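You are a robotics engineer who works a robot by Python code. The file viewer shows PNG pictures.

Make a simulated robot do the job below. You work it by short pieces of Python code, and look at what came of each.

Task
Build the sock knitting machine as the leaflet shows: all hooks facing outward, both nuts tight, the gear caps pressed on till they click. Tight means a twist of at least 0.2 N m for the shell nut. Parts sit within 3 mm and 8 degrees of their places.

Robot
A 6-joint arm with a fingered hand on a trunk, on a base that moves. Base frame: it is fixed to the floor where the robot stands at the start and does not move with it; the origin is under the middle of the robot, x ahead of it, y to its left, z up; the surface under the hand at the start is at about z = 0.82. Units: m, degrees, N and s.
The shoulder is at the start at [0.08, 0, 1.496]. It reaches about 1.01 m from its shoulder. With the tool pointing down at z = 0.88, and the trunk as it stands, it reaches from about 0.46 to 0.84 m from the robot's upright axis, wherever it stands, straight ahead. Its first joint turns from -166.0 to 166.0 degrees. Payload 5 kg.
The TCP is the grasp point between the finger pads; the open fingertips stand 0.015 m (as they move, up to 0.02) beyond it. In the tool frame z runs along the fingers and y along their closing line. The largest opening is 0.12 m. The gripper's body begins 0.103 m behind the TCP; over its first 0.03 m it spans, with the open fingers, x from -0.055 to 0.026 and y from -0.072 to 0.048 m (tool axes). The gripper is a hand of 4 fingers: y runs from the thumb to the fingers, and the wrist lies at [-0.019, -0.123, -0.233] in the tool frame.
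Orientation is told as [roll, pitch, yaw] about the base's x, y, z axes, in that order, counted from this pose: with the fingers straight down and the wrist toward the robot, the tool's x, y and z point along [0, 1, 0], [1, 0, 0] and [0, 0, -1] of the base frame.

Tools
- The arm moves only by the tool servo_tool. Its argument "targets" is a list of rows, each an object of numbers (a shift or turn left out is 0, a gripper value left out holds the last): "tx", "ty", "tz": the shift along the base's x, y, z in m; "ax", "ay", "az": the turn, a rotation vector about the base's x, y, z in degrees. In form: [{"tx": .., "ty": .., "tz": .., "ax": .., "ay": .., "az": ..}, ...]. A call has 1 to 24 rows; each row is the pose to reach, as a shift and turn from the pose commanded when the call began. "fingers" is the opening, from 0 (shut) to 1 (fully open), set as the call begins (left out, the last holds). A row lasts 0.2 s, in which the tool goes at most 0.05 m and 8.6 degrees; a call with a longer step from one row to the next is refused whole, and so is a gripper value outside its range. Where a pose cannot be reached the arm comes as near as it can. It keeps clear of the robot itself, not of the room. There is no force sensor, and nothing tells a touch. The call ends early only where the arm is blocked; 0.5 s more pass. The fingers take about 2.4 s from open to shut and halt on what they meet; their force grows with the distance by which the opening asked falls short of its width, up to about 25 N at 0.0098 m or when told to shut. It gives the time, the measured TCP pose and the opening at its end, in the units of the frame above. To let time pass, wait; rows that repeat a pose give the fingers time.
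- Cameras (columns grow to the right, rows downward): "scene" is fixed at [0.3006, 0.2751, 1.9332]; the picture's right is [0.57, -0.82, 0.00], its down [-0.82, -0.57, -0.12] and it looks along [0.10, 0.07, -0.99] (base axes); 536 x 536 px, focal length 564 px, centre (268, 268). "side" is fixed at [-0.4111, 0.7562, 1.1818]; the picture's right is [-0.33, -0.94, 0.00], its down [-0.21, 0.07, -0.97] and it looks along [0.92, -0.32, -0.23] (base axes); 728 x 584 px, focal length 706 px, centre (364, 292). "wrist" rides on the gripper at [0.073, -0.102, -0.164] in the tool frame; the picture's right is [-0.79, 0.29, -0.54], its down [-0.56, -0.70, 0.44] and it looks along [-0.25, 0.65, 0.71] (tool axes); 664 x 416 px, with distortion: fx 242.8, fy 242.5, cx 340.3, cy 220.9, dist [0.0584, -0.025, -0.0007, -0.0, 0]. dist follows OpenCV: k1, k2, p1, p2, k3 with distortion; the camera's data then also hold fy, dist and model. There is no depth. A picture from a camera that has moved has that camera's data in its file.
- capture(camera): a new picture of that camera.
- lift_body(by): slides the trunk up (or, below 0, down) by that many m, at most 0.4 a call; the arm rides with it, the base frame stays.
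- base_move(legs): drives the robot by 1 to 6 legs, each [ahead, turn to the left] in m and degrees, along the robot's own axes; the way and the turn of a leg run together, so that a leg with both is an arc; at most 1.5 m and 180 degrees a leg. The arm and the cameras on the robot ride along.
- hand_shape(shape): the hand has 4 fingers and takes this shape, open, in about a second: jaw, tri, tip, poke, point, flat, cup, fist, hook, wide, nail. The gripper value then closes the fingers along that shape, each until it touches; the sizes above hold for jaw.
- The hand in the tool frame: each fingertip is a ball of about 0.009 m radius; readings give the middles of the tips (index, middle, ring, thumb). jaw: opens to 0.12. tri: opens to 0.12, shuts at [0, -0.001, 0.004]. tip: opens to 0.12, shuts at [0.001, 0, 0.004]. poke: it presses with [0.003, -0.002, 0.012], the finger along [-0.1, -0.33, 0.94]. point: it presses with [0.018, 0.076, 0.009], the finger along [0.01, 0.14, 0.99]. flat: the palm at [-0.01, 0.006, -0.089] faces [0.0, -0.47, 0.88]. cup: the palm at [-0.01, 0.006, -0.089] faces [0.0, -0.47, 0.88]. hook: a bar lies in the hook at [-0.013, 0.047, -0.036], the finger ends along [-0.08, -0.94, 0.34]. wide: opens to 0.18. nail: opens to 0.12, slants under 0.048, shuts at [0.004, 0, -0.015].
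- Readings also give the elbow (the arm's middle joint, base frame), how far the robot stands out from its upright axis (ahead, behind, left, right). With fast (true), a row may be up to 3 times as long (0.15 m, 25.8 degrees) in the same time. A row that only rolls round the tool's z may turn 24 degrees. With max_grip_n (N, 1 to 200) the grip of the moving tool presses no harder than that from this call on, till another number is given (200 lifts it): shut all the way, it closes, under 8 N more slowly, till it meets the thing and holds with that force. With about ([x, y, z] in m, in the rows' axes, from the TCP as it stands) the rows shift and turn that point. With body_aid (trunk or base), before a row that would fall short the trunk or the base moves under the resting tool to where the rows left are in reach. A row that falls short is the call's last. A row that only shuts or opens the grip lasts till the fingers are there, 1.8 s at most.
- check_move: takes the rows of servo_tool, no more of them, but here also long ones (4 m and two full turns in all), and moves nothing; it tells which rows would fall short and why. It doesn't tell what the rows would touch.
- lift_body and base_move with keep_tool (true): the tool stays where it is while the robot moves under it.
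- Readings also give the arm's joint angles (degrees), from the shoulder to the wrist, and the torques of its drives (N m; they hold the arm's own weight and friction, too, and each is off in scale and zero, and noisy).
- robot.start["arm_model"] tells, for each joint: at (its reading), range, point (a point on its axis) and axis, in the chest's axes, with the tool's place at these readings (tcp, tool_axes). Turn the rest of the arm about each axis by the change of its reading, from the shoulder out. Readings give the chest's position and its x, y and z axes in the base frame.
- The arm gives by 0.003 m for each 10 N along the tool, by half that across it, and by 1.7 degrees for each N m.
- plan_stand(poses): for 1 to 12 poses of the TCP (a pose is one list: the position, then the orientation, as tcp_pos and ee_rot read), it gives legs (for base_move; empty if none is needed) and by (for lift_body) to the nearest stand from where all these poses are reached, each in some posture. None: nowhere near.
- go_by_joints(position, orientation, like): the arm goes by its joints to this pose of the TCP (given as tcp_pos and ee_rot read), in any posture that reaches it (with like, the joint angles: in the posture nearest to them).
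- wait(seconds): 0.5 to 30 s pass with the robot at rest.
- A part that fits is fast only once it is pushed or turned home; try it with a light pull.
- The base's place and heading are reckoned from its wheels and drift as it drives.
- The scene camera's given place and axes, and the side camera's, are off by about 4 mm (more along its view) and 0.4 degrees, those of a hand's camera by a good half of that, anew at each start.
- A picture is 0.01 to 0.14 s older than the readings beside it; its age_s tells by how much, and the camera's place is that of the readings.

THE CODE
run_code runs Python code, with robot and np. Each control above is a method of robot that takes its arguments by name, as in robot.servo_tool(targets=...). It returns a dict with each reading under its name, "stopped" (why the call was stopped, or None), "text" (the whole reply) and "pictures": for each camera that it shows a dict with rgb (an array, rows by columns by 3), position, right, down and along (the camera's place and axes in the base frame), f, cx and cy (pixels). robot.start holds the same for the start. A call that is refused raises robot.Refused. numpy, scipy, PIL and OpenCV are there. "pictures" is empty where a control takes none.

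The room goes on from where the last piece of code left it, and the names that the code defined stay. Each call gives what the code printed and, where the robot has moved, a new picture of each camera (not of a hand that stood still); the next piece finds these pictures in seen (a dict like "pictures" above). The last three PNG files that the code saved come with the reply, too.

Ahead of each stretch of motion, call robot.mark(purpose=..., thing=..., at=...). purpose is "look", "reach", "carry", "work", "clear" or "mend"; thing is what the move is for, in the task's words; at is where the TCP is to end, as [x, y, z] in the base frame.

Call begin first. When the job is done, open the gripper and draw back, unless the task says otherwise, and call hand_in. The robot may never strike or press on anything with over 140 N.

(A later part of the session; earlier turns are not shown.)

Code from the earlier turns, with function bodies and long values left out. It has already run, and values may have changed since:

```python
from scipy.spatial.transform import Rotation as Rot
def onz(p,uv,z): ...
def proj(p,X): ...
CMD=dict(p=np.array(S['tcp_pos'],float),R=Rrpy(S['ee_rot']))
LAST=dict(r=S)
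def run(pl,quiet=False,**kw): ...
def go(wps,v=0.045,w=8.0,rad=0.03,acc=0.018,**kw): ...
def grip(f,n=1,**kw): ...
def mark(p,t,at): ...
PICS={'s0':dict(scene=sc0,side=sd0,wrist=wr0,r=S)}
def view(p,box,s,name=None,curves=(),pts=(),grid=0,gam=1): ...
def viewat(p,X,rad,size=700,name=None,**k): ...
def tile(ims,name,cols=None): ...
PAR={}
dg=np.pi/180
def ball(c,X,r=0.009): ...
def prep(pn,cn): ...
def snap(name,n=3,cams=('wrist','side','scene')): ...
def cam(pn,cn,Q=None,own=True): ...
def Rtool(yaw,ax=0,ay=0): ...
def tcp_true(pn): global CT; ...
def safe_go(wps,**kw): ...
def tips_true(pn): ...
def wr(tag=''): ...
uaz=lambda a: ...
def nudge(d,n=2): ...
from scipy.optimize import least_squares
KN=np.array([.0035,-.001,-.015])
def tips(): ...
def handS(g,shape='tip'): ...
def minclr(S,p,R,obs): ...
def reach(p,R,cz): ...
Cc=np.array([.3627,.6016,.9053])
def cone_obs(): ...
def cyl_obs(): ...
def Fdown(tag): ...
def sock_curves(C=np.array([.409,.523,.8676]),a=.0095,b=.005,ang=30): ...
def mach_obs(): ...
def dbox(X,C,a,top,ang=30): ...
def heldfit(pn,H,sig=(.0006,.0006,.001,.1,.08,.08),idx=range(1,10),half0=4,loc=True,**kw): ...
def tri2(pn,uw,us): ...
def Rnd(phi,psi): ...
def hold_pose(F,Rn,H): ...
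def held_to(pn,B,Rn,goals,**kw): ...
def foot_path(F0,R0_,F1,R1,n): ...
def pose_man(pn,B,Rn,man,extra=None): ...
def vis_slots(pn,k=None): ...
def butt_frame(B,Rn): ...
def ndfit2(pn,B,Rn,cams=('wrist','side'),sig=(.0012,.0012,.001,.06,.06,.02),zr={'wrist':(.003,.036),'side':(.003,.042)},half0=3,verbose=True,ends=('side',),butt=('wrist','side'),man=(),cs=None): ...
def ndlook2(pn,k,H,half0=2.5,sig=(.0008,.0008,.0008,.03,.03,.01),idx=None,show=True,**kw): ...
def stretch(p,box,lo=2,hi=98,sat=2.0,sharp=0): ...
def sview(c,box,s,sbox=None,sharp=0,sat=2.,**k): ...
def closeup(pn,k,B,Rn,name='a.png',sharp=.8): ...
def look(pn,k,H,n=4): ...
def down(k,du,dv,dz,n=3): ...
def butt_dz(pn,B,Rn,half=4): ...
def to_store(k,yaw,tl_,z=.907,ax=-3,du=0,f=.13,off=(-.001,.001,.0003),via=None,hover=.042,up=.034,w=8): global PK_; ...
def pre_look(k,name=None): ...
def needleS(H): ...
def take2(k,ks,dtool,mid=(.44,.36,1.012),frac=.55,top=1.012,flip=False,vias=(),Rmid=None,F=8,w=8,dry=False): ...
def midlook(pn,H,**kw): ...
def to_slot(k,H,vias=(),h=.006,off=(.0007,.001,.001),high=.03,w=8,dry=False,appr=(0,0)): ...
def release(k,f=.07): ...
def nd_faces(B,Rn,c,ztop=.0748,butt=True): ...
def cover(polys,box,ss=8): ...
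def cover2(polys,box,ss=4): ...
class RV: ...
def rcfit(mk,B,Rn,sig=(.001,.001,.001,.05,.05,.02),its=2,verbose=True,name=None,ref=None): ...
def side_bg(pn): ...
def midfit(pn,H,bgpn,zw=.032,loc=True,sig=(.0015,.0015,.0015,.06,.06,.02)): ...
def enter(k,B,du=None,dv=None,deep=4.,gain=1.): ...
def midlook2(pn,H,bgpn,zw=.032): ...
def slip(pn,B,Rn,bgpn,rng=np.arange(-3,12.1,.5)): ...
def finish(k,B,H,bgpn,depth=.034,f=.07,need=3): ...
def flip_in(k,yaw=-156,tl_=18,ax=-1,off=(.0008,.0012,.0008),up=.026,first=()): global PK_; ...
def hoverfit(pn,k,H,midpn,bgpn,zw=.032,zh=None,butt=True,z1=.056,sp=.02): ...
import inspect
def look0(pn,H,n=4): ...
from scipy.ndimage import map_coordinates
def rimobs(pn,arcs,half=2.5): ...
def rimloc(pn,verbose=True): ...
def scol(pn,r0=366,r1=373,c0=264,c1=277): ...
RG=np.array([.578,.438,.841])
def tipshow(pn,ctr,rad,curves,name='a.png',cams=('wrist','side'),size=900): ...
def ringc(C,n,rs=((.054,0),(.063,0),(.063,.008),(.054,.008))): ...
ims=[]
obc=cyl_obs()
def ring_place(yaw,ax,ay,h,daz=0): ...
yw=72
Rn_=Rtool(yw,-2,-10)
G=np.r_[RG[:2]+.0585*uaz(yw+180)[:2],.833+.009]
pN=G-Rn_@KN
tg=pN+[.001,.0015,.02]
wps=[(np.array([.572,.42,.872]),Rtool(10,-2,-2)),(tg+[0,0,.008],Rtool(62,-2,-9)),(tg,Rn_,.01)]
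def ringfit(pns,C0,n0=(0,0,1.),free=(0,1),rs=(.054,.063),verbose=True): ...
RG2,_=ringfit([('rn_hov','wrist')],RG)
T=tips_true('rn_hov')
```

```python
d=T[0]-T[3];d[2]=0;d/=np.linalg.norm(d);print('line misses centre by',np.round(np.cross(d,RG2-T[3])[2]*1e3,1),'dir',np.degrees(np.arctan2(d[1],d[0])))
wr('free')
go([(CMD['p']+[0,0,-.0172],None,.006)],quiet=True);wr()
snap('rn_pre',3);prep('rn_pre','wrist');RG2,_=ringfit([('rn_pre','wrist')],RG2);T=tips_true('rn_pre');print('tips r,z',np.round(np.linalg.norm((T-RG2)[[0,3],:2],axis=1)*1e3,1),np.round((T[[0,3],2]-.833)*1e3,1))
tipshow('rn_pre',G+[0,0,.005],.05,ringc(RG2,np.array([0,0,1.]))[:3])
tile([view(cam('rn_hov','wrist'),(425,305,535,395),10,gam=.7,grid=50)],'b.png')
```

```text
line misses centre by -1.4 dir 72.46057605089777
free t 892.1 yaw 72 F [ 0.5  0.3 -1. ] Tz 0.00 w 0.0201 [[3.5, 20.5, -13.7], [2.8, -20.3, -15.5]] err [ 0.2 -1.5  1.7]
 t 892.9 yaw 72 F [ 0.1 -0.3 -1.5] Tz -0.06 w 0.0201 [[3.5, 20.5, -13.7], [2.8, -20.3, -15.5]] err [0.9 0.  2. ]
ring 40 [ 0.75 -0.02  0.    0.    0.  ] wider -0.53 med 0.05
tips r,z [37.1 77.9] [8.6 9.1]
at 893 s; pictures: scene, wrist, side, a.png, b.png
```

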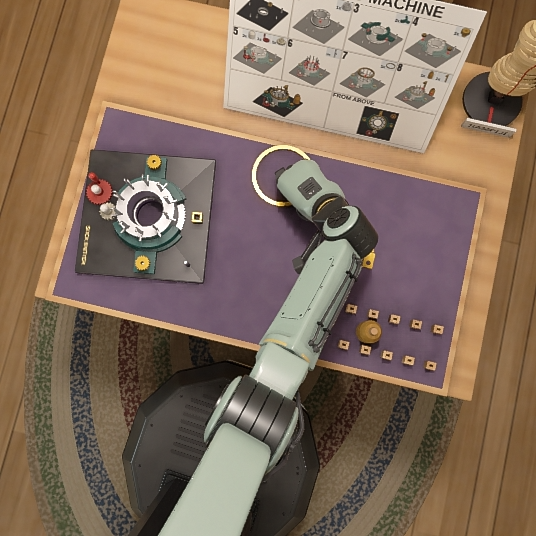

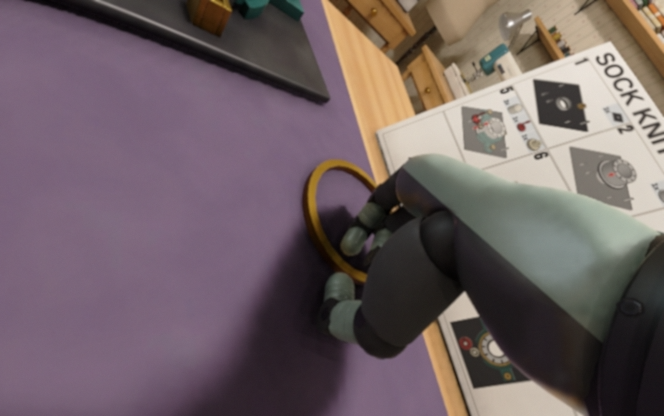

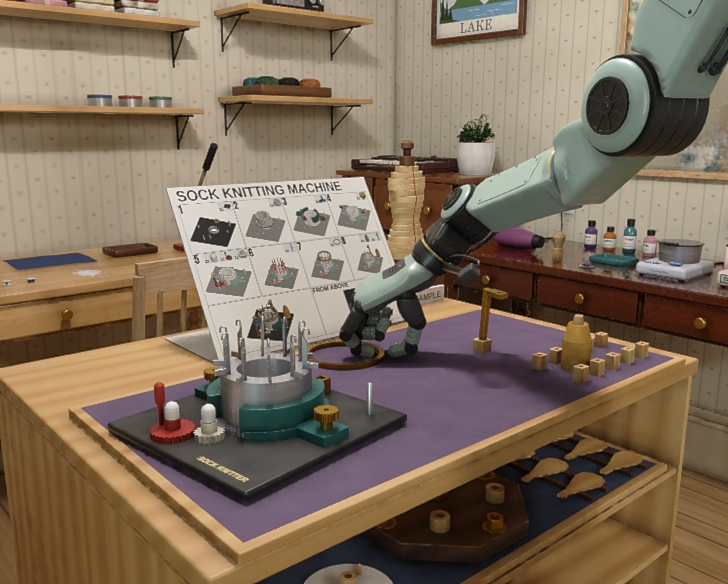

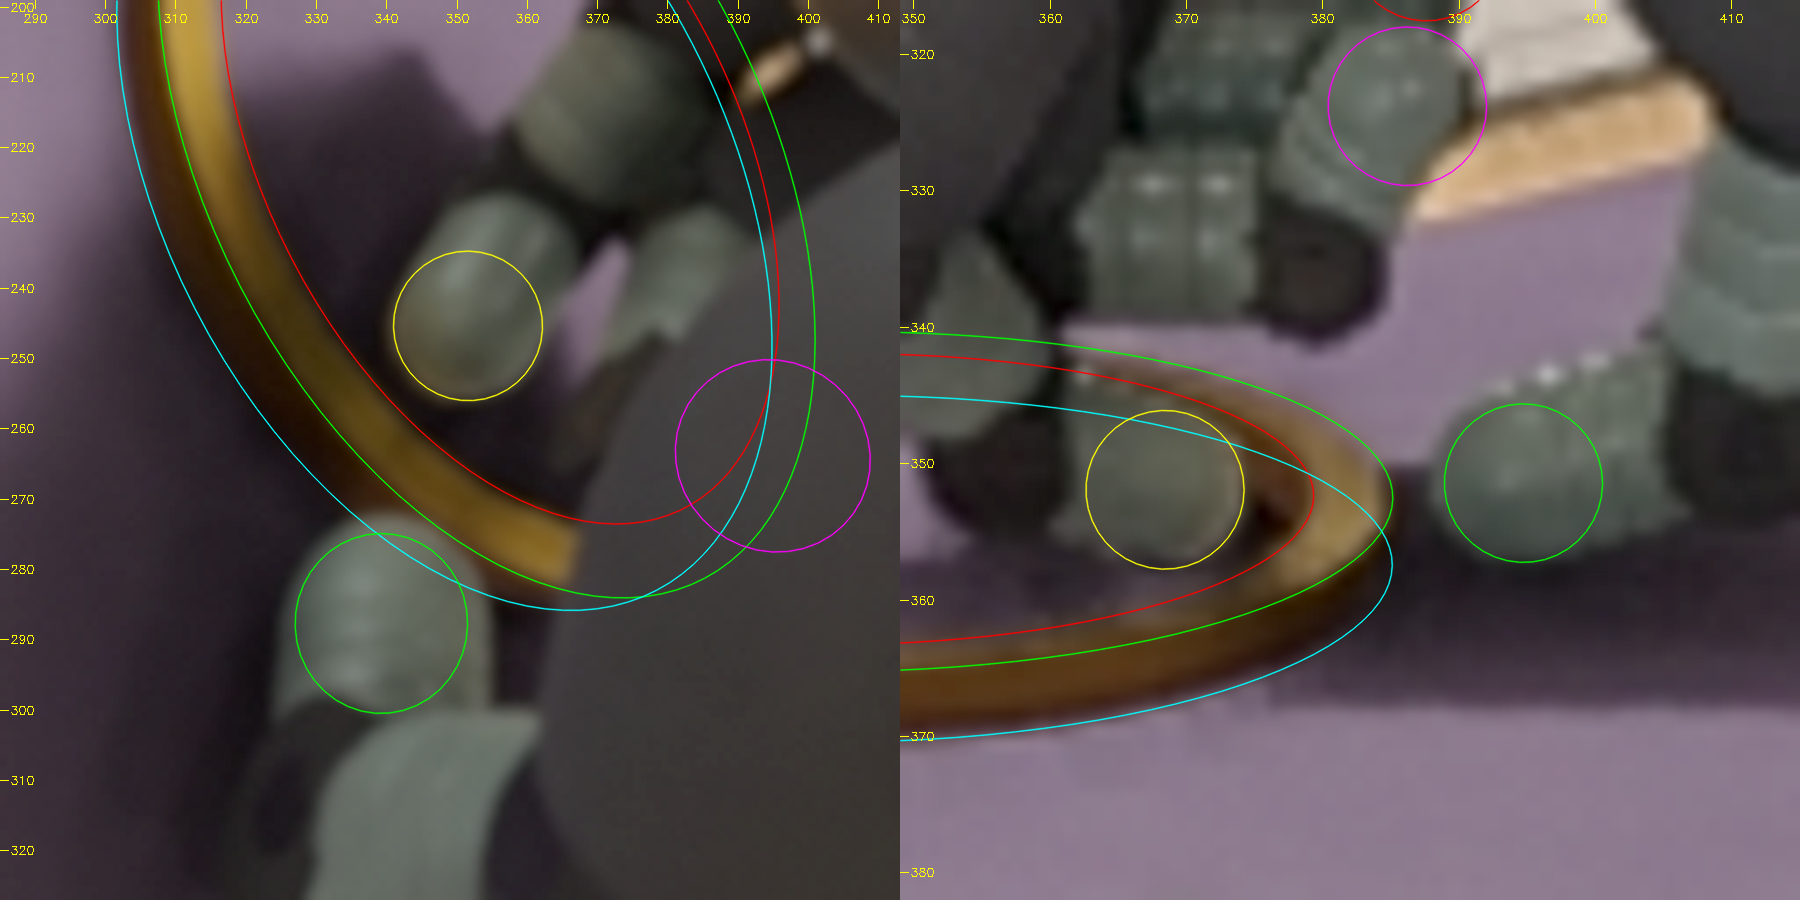

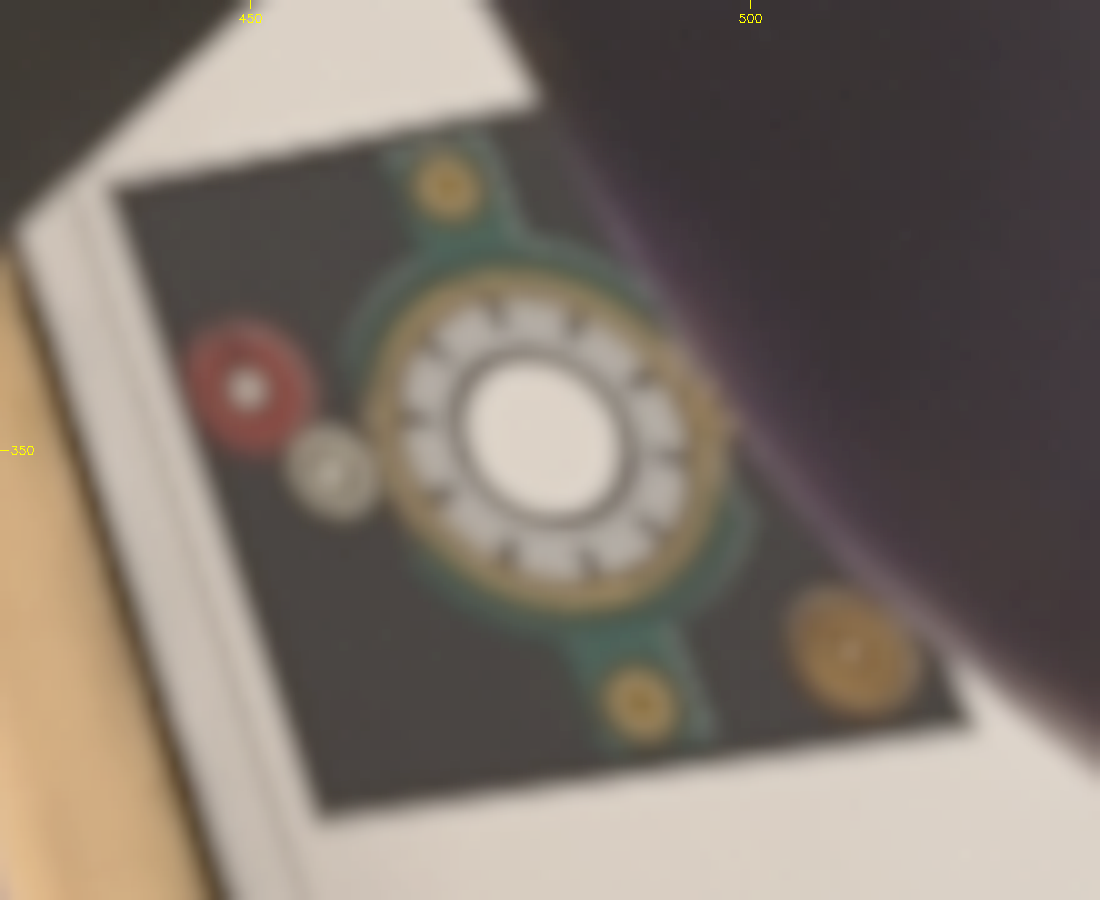

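```python
nudge([0,0,-2.3],2);F,_=wr()
snap('rn_pre2',2);prep('rn_pre2','wrist');T=tips_true('rn_pre2');print('z',np.round((T[[0,3],2]-.833)*1e3,1),LAST['r']['joint torques'],PICS['rn_pre']['r']['joint torques'])
if F[2]>-.5:
    grip(0,1,max_grip_n=5,quiet=True);tips();wr()
    snap('rn_g',3);prep('rn_g','wrist');RG3,_=ringfit([('rn_g','wrist')],RG2);T=tips_true('rn_g');print('tips r,z',np.round(np.linalg.norm((T-RG3)[[0,3],:2],axis=1)*1e3,1),np.round((T[[0,3],2]-.833)*1e3,1))
    tipshow('rn_g',G+[0,0,.005],.05,ringc(RG3,np.array([0,0,1.]))[:3])
```

```text
t 893.5 yaw 72 F [ 0.1 -0.6  0.7] Tz 0.00 w 0.0203 [[3.5, 20.5, -13.7], [2.8, -20.3, -15.5]] err [ 0.5 -0.1  0.8]
z [9.4 9.8] [-0.09, 19.87, 0.8, 9.0, 0.89, 0.21, 0.14] [-0.4, 20.04, 1.1, 10.39, 1.17, 0.28, 0.22]
t 894.2 gap 29.1 w 0.011 [[4.9, 12.7, -14.8], [2.9, -16.3, -16.5]]
 t 894.2 yaw 72 F [ 0.1 -2.   1.9] Tz 0.02 w 0.011 [[4.9, 12.7, -14.8], [2.9, -16.3, -16.5]] err [ 0.2 -0.7  0.2]
ring 39 [-1.18  0.46  0.    0.    0.  ] wider -0.54 med 0.07
tips r,z [44.5 73.5] [8.7 9.8]
at 895 s; pictures: scene, wrist, side, a.png
```

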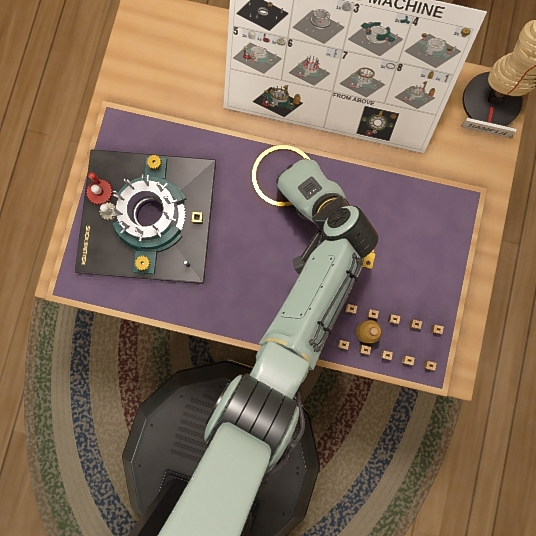

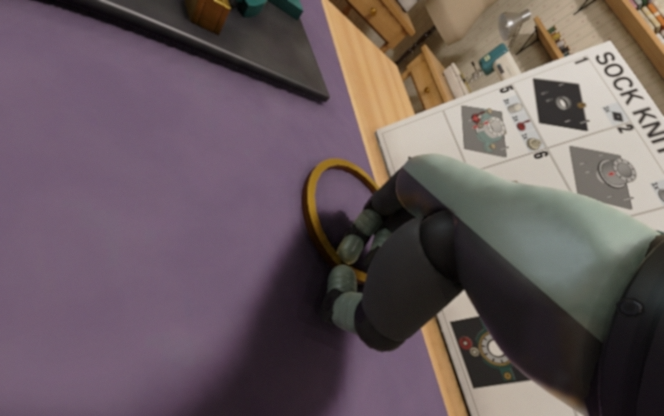

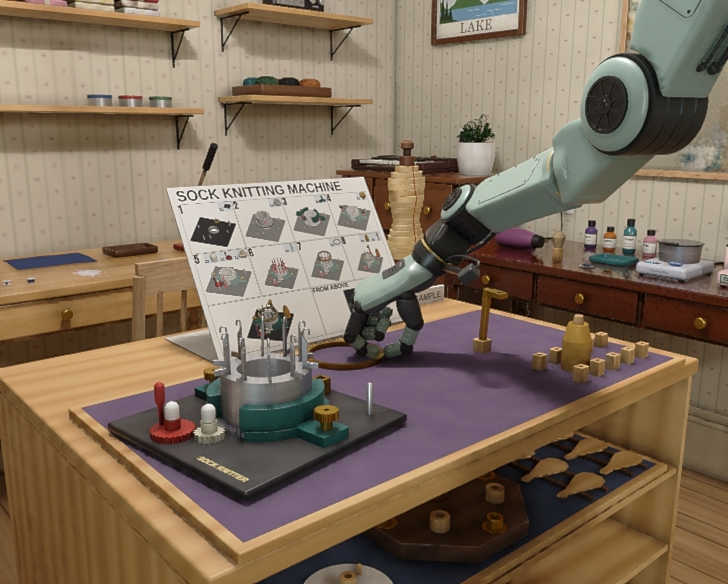

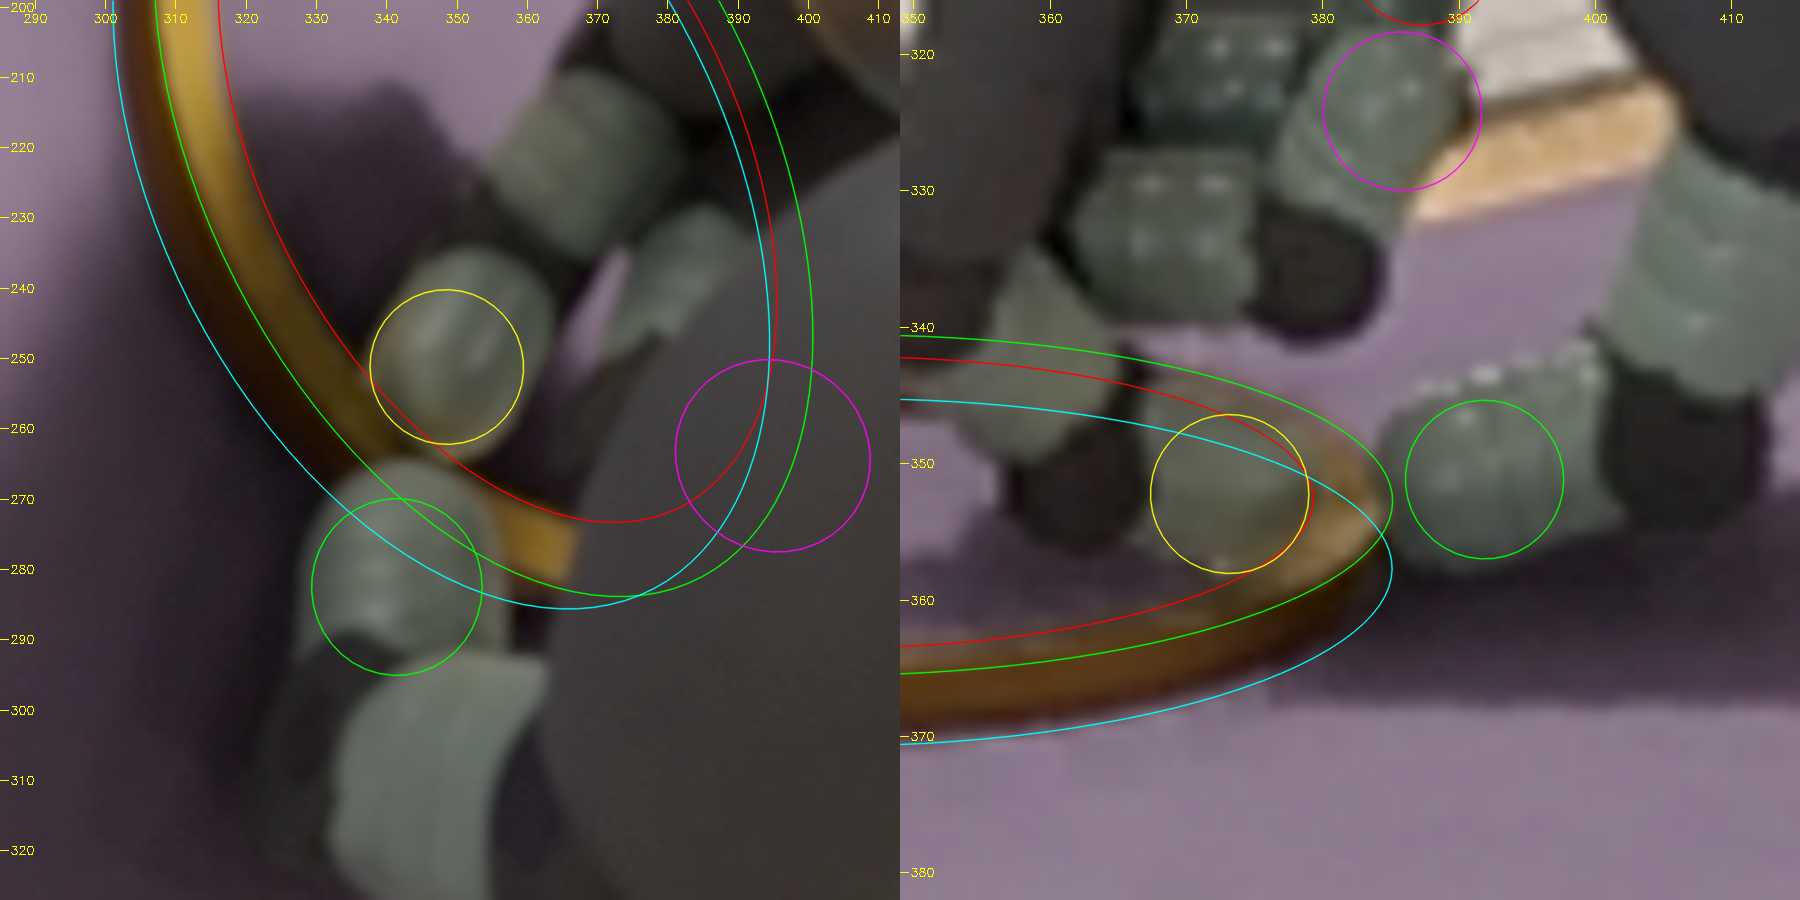

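```python
grip(0,1,max_grip_n=9,quiet=True);tips();wr()
snap('rn_g2',2);prep('rn_g2','wrist');RG3,_=ringfit([('rn_g2','wrist')],RG2);pg_,Rg_=tcp_true('rn_g2');RH=((RG3-pg_)@Rg_,Rg_.T@[0,0,1.])
mark('carry','brass ring',Cc+[0,-.058,.02])
p0=CMD['p'].copy();run([(p0+[0,0,z],CMD['R']) for z in(.004,.010,.017)],quiet=True);tips();wr()
snap('rn_l',4);prep('rn_l','wrist');p,R=tcp_true('rn_l');C,n=p+R@RH[0],R@RH[1];tipshow('rn_l',C+[0,-.02,0],.09,ringc(C,n)[:3])
```

```text
t 895.2 gap 21.5 w 0.0025 [[5.7, 9.2, -15.3], [2.4, -12.0, -16.9]]
 t 895.2 yaw 72 F [ 0.7 -1.1  1.2] Tz -0.06 w 0.0025 [[5.7, 9.2, -15.3], [2.4, -12.0, -16.9]] err [-0.  -1.2  0.6]
ring 39 [-1.32  0.7   0.    0.    0.  ] wider -0.53 med 0.06
t 896.3 gap 15.1 w 0.0 [[5.6, 5.6, -15.6], [3.5, -9.2, -18.0]]
 t 896.3 yaw 72 F [-0.1 -0.  -0.5] Tz 0.04 w 0.0 [[5.6, 5.6, -15.6], [3.5, -9.2, -18.0]] err [ 1.2 -0.5  0.2]
at 896 s; pictures: scene, wrist, side, a.png
```

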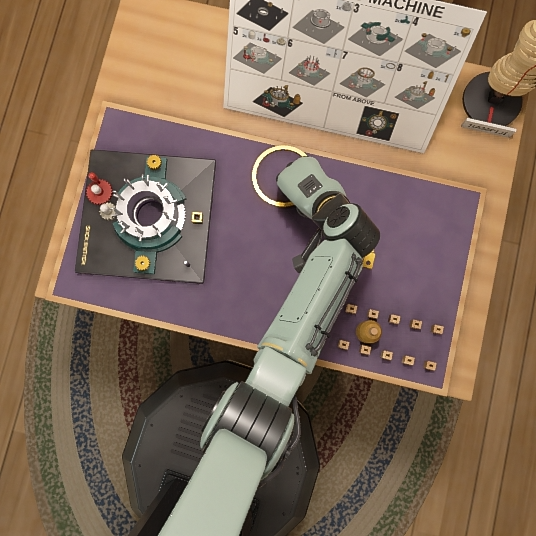

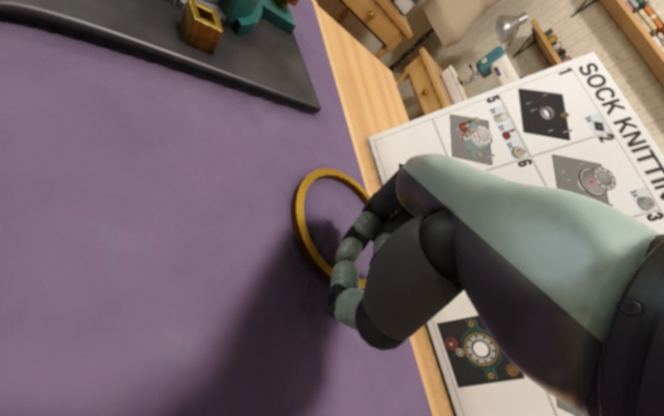

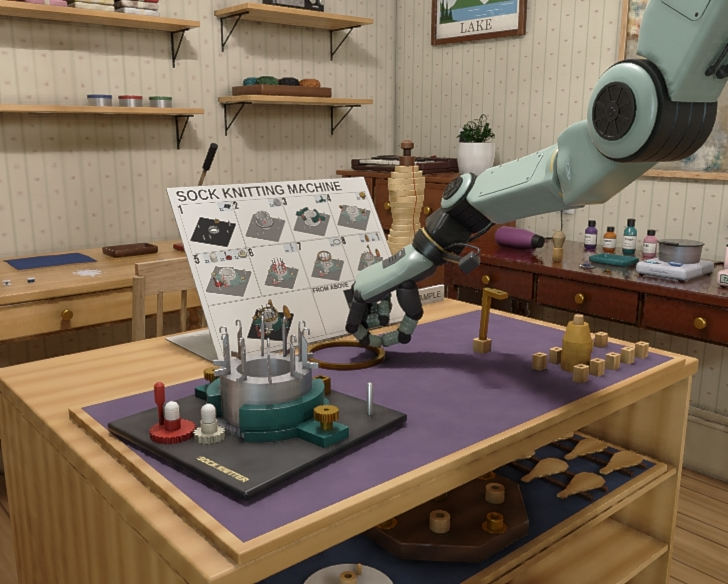

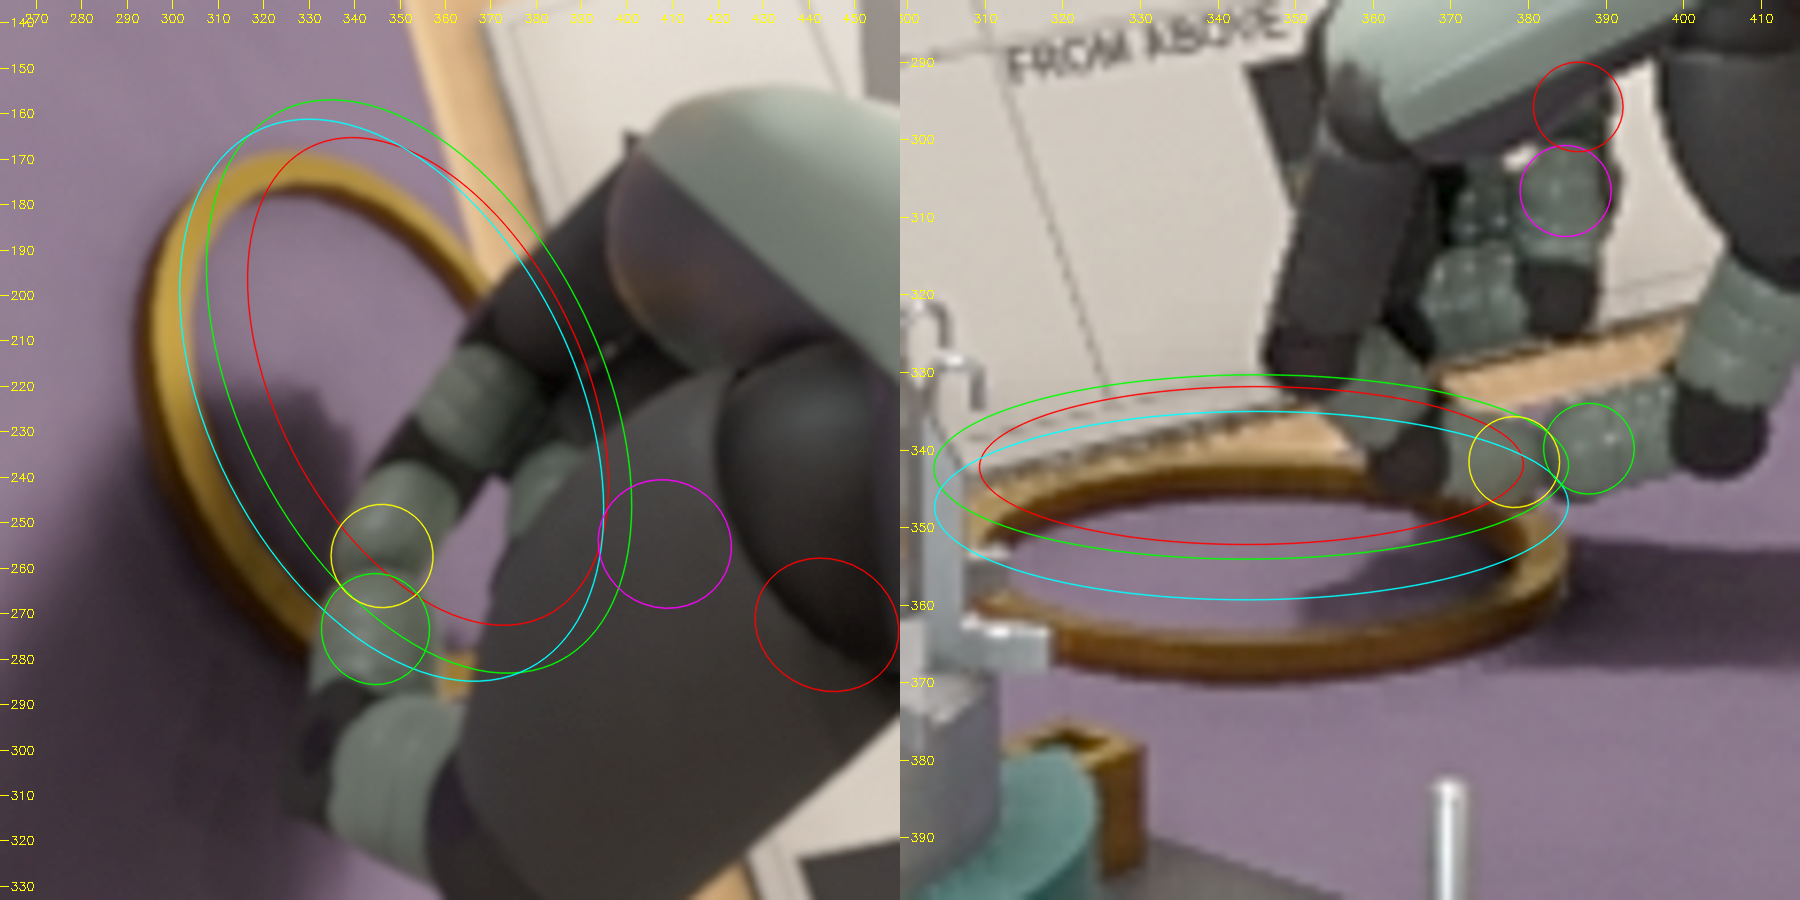

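```python
snap('rn_l2',6)
ims=[]
for pn in('rn_pre2','rn_g','rn_g2'):
    c=cam(pn,'side');ims.append(view(c,(355,330,410,372),11.5,gam=.6,grid=10))
for pn in('rn_pre2','rn_g','rn_g2'):
    c=cam(pn,'wrist');ims.append(view(c,(315,225,385,305),9.03,gam=.55,grid=10))
tile(ims,'a.png',3)
tile([view(cam('rn_l2','wrist'),(285,160,375,290),8,gam=.6,grid=10),view(cam('rg0','side'),(340,335,395,375),18,gam=.6,grid=5)],'b.png')
for pn in('rn_pre2','rn_g','rn_g2','rn_l'): r=PICS[pn]['r'];print(pn,r['time_s'],r['tcp_pos'],r['grip_width'],np.round(np.array(r['fingertips'])*1e3,1).tolist())
```

```text
rn_pre2 893.5 [0.5668, 0.3835, 0.8275] 0.0203 [[3.5, 20.5, -13.7], [-11.1, -5.6, -55.9], [-34.0, -8.2, -66.0], [2.8, -20.3, -15.5]]
rn_g 894.2 [0.5668, 0.3828, 0.8281] 0.011 [[4.9, 12.7, -14.8], [-11.1, -5.6, -55.9], [-34.0, -8.2, -66.0], [2.9, -16.3, -16.5]]
rn_g2 895.2 [0.5669, 0.3823, 0.8278] 0.0025 [[5.7, 9.2, -15.3], [-11.0, -4.6, -60.9], [-33.8, -7.9, -70.9], [2.4, -12.0, -16.9]]
rn_l 896.3 [0.5659, 0.3833, 0.845] 0.0 [[5.6, 5.6, -15.6], [-11.2, -2.7, -67.3], [-33.4, -5.6, -76.0], [3.5, -9.2, -18.0]]
at 896 s; pictures: a.png, b.png
```

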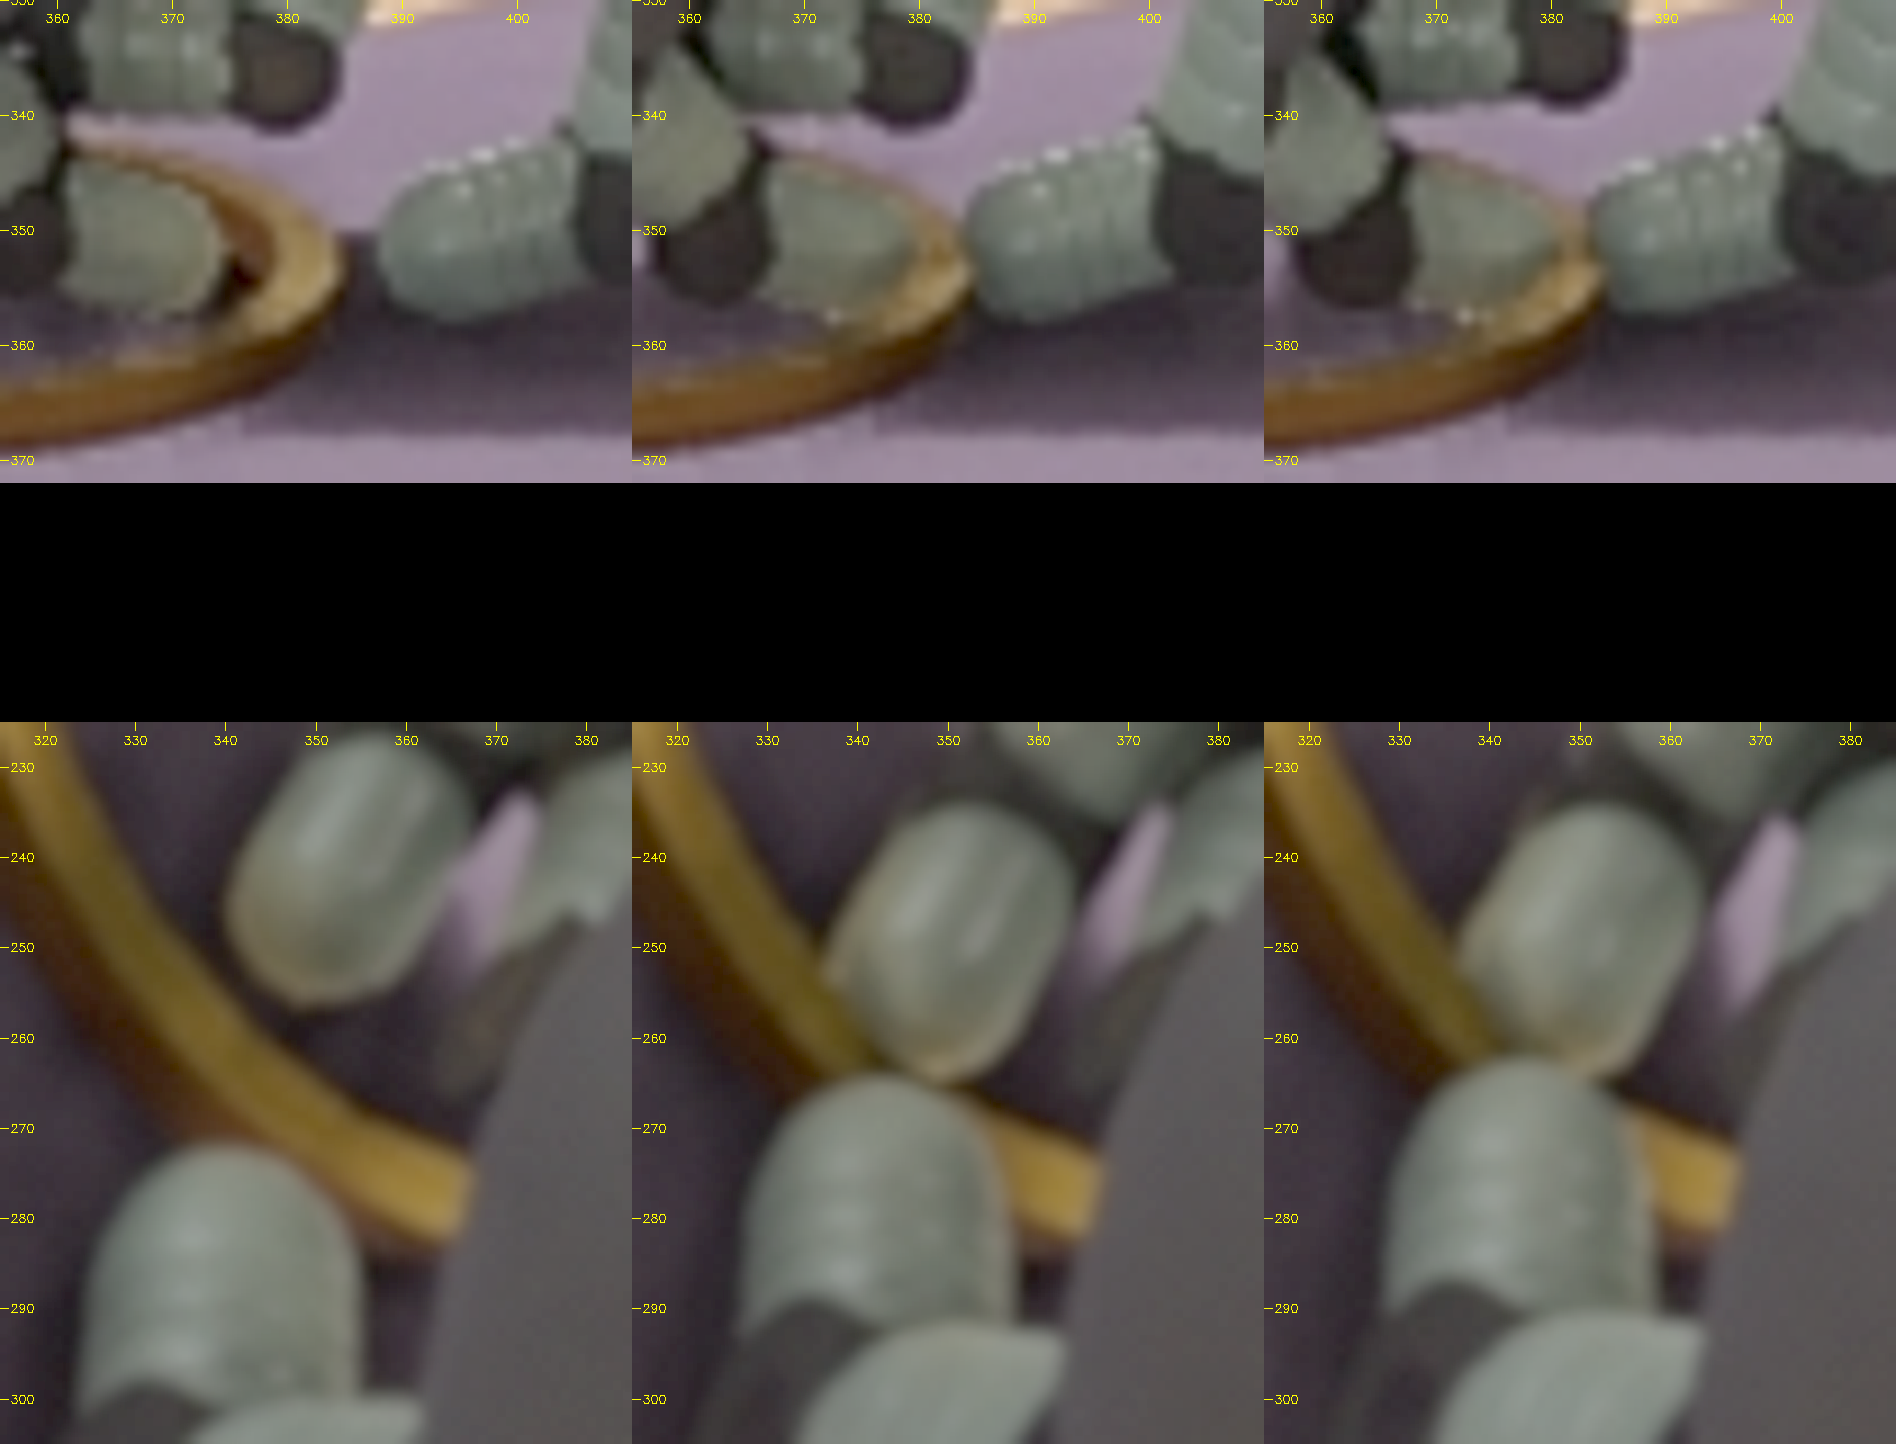

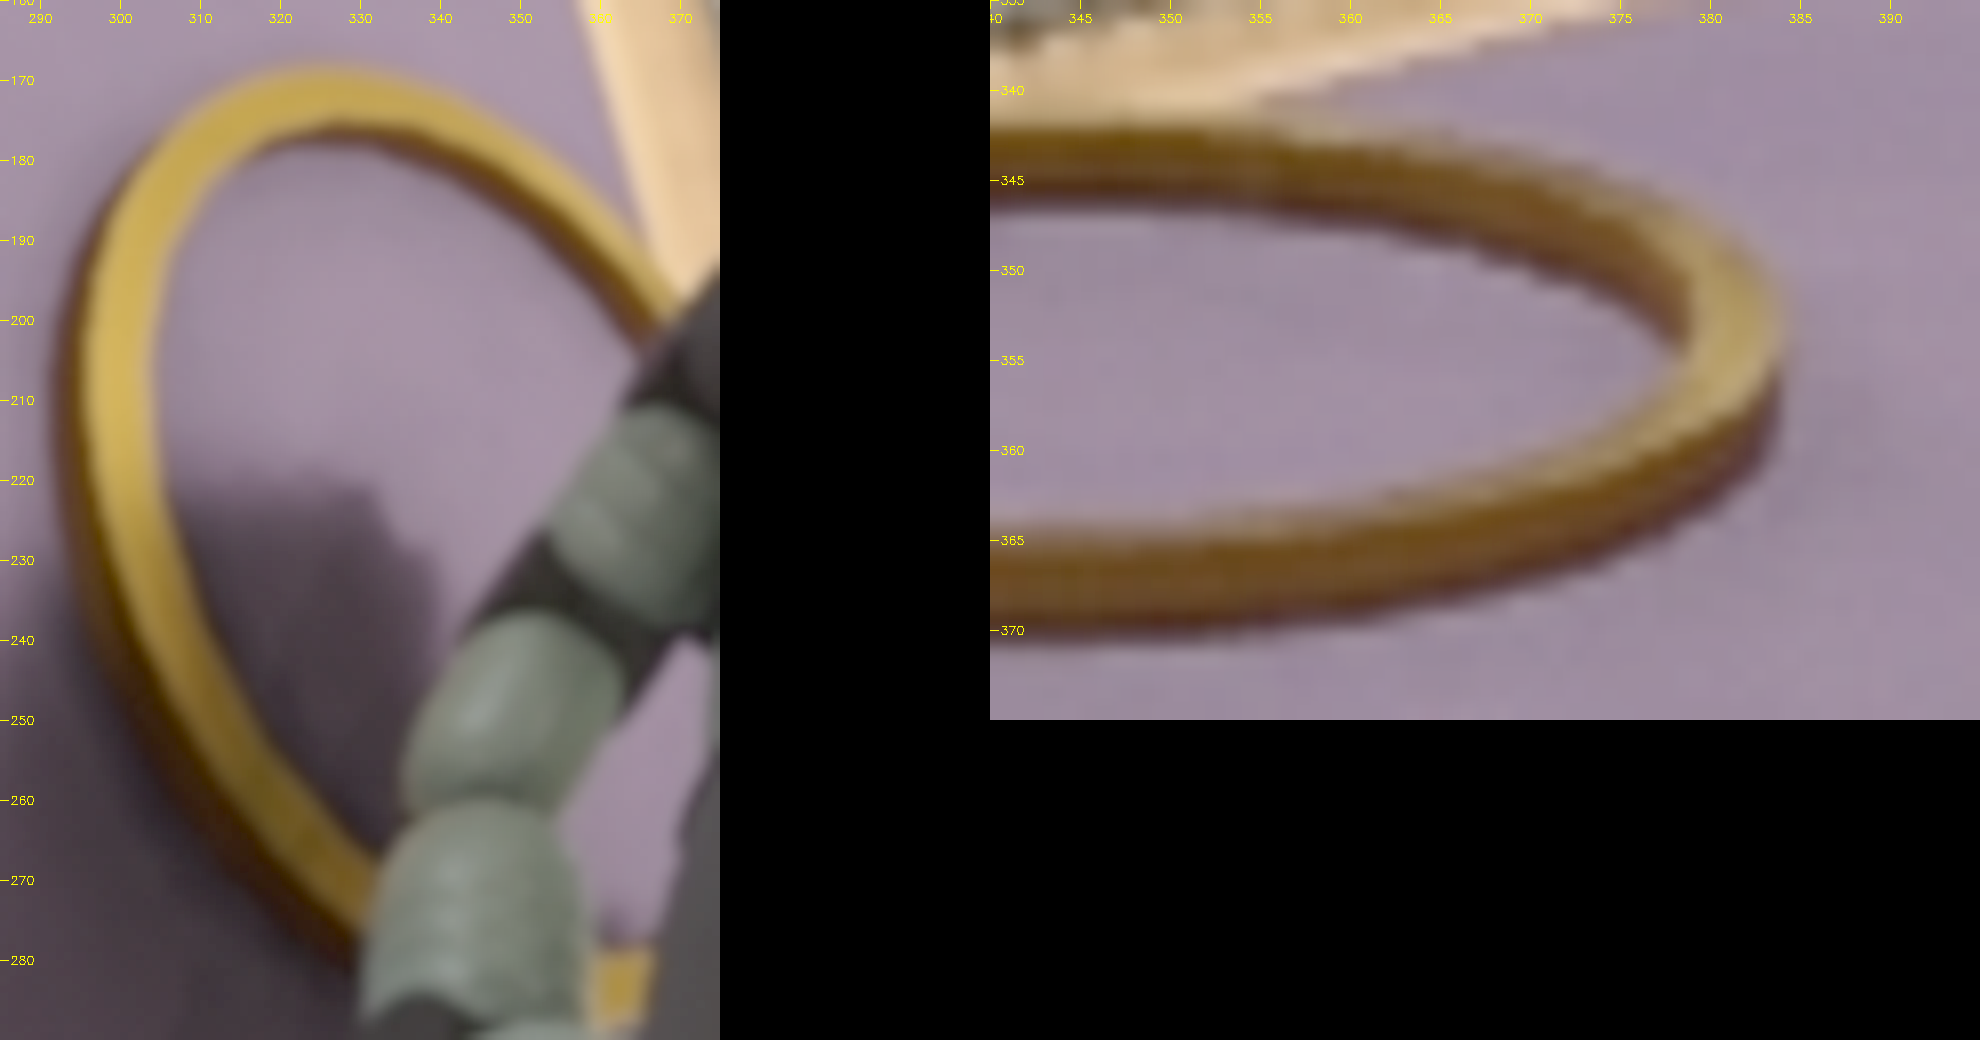

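```python
def shift_of(a,b,box):
    x0,y0,x1,y1=box;A=a[y0:y1,x0:x1];A=(A[...,0]+A[...,1])/2-A[...,2];Bm=(b[...,0]+b[...,1])/2-b[...,2];yy,xx=np.mgrid[y0:y1,x0:x1]
    s=least_squares(lambda d:(map_coordinates(Bm,[yy+d[1],xx+d[0]],order=1)*d[2]+d[3]-A).ravel(),[0.1,0.1,1,0]);return np.round(s.x[:2],2)
a=cam('rg0','side')['f32']
for pn in('rg_hov','rg_g','rg_l','rn_hov','rn_pre2','rn_g','rn_g2','rn_l','rn_l2'): print(pn,shift_of(a,cam(pn,'side')['f32'],(342,360,384,374)),shift_of(cam('rg0','scene')['f32'],cam(pn,'scene')['f32'],(248,158,275,208)) if 'scene' in PICS[pn] else '')
f=cam('rg0','side')['f32'];print(np.round(f[338:375,342:346].mean(1)).astype(int).tolist())
c=cam('rg0','side')
for z in(.841,.833): print(z,[np.round(proj(c,np.r_[RG[:2]+uaz(162)[:2]*r,z]),1).tolist() for r in(.063,.054,-.054,-.063)])
```

```text
rg_hov [0.09 0.18] [ 3.91 -0.22]
rg_g [0.28 0.14] [ 5.75 -0.64]
rg_l [ 0.12 -0.  ] [1.84 1.31]
rn_hov [-0.39 -0.36] [ 0.7  -0.47]
rn_pre2 [-0.22 -0.47] [ 0.6  -0.35]
rn_g [-0.41 -0.42] [ 0.75 -0.4 ]
rn_g2 [-0.11 -0.4 ] [ 0.58 -0.27]
rn_l [-0.09 -0.19] [ 0.79 -0.19]
rn_l2 [ 0.   -0.32] [ 0.72 -0.06]
[[176, 138, 96], [176, 137, 92], [165, 129, 83], [140, 109, 65], [74, 46, 10], [58, 31, 5], [54, 30, 11], [38, 17, 7], [55, 37, 41], [111, 94, 109], [111, 92, 112], [111, 92, 112], [112, 92, 112], [112, 92, 113], [115, 96, 116], [116, 96, 116], [118, 98, 119], [118, 98, 120], [118, 98, 119], [119, 98, 119], [120, 99, 120], [118, 98, 120], [117, 96, 119], [116, 96, 118], [119, 99, 118], [118, 96, 104], [93, 68, 58], [74, 48, 25], [60, 34, 8], [60, 34, 11], [56, 32, 12], [41, 20, 9], [51, 32, 35], [100, 82, 96], [111, 92, 112], [111, 93, 113], [112, 93, 114]]
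0.841 [[343.9, 365.9], [344.0, 364.0], [344.7, 342.5], [344.7, 340.9]]
0.833 [[343.9, 371.1], [344.0, 369.1], [344.7, 347.2], [344.7, 345.6]]
at 896 s; pictures: none, as the robot has not moved
```

```python
c=cam('rg0','scene');cs=cam('rn_l2','scene') if 'scene' in PICS['rn_l2'] else None
for k in('c1','c2','c3','c4','leafL','leafR','sock','pin'): print(k,np.round(PAR[k],4))
c=cam('rn_l2','scene')
print('plate corners',[np.round(onz(c,uv,.8465),4) for uv in[(215.5,159.5),(205,282.5),(76,274),(91,150.5)]])
nE=np.array([np.cos(22*dg),np.sin(22*dg),0]);tE=np.array([-nE[1],nE[0],0])
cvs=[np.array([np.r_[RG[:2],z]+nE*d+tE*s for s in np.linspace(-.2,.2,40)]) for d,z in((.062,.833),(.074,.833),(.115,.821))]
tile([viewat(cam(pn,cn),RG+nE*.08,.1,900,gam=1,grid=10,curves=cvs) for pn,cn in(('rg0','scene'),('rg_hov2','wrist'))],'a.png')
tile([view(cam('rn_pre','wrist'),(290,20,450,200),5.5,gam=1,grid=10,curves=cvs),view(cam('rg_hov2','wrist'),(0,170,180,330),5.5,gam=1,grid=10,curves=cvs)],'b.png')
```

```text
c1 [0.3992 0.7811 0.845 ]
c2 [0.525  0.5659 0.8445]
c3 [0.3125 0.4419 0.8439]
c4 [0.1869 0.6581 0.8443]
leafL [0.6314 0.6228 0.8246]
leafR [0.7878 0.2336 0.8195]
sock [0.4092 0.523  0.8676]
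pin [0.3249 0.4852 0.8852]
plate corners [array([0.5276, 0.566 , 0.8465]), array([0.3167, 0.4389, 0.8465]), array([0.1862, 0.6532, 0.8465]), array([0.3999, 0.7801, 0.8465])]
at 896 s; pictures: a.png, b.png
```

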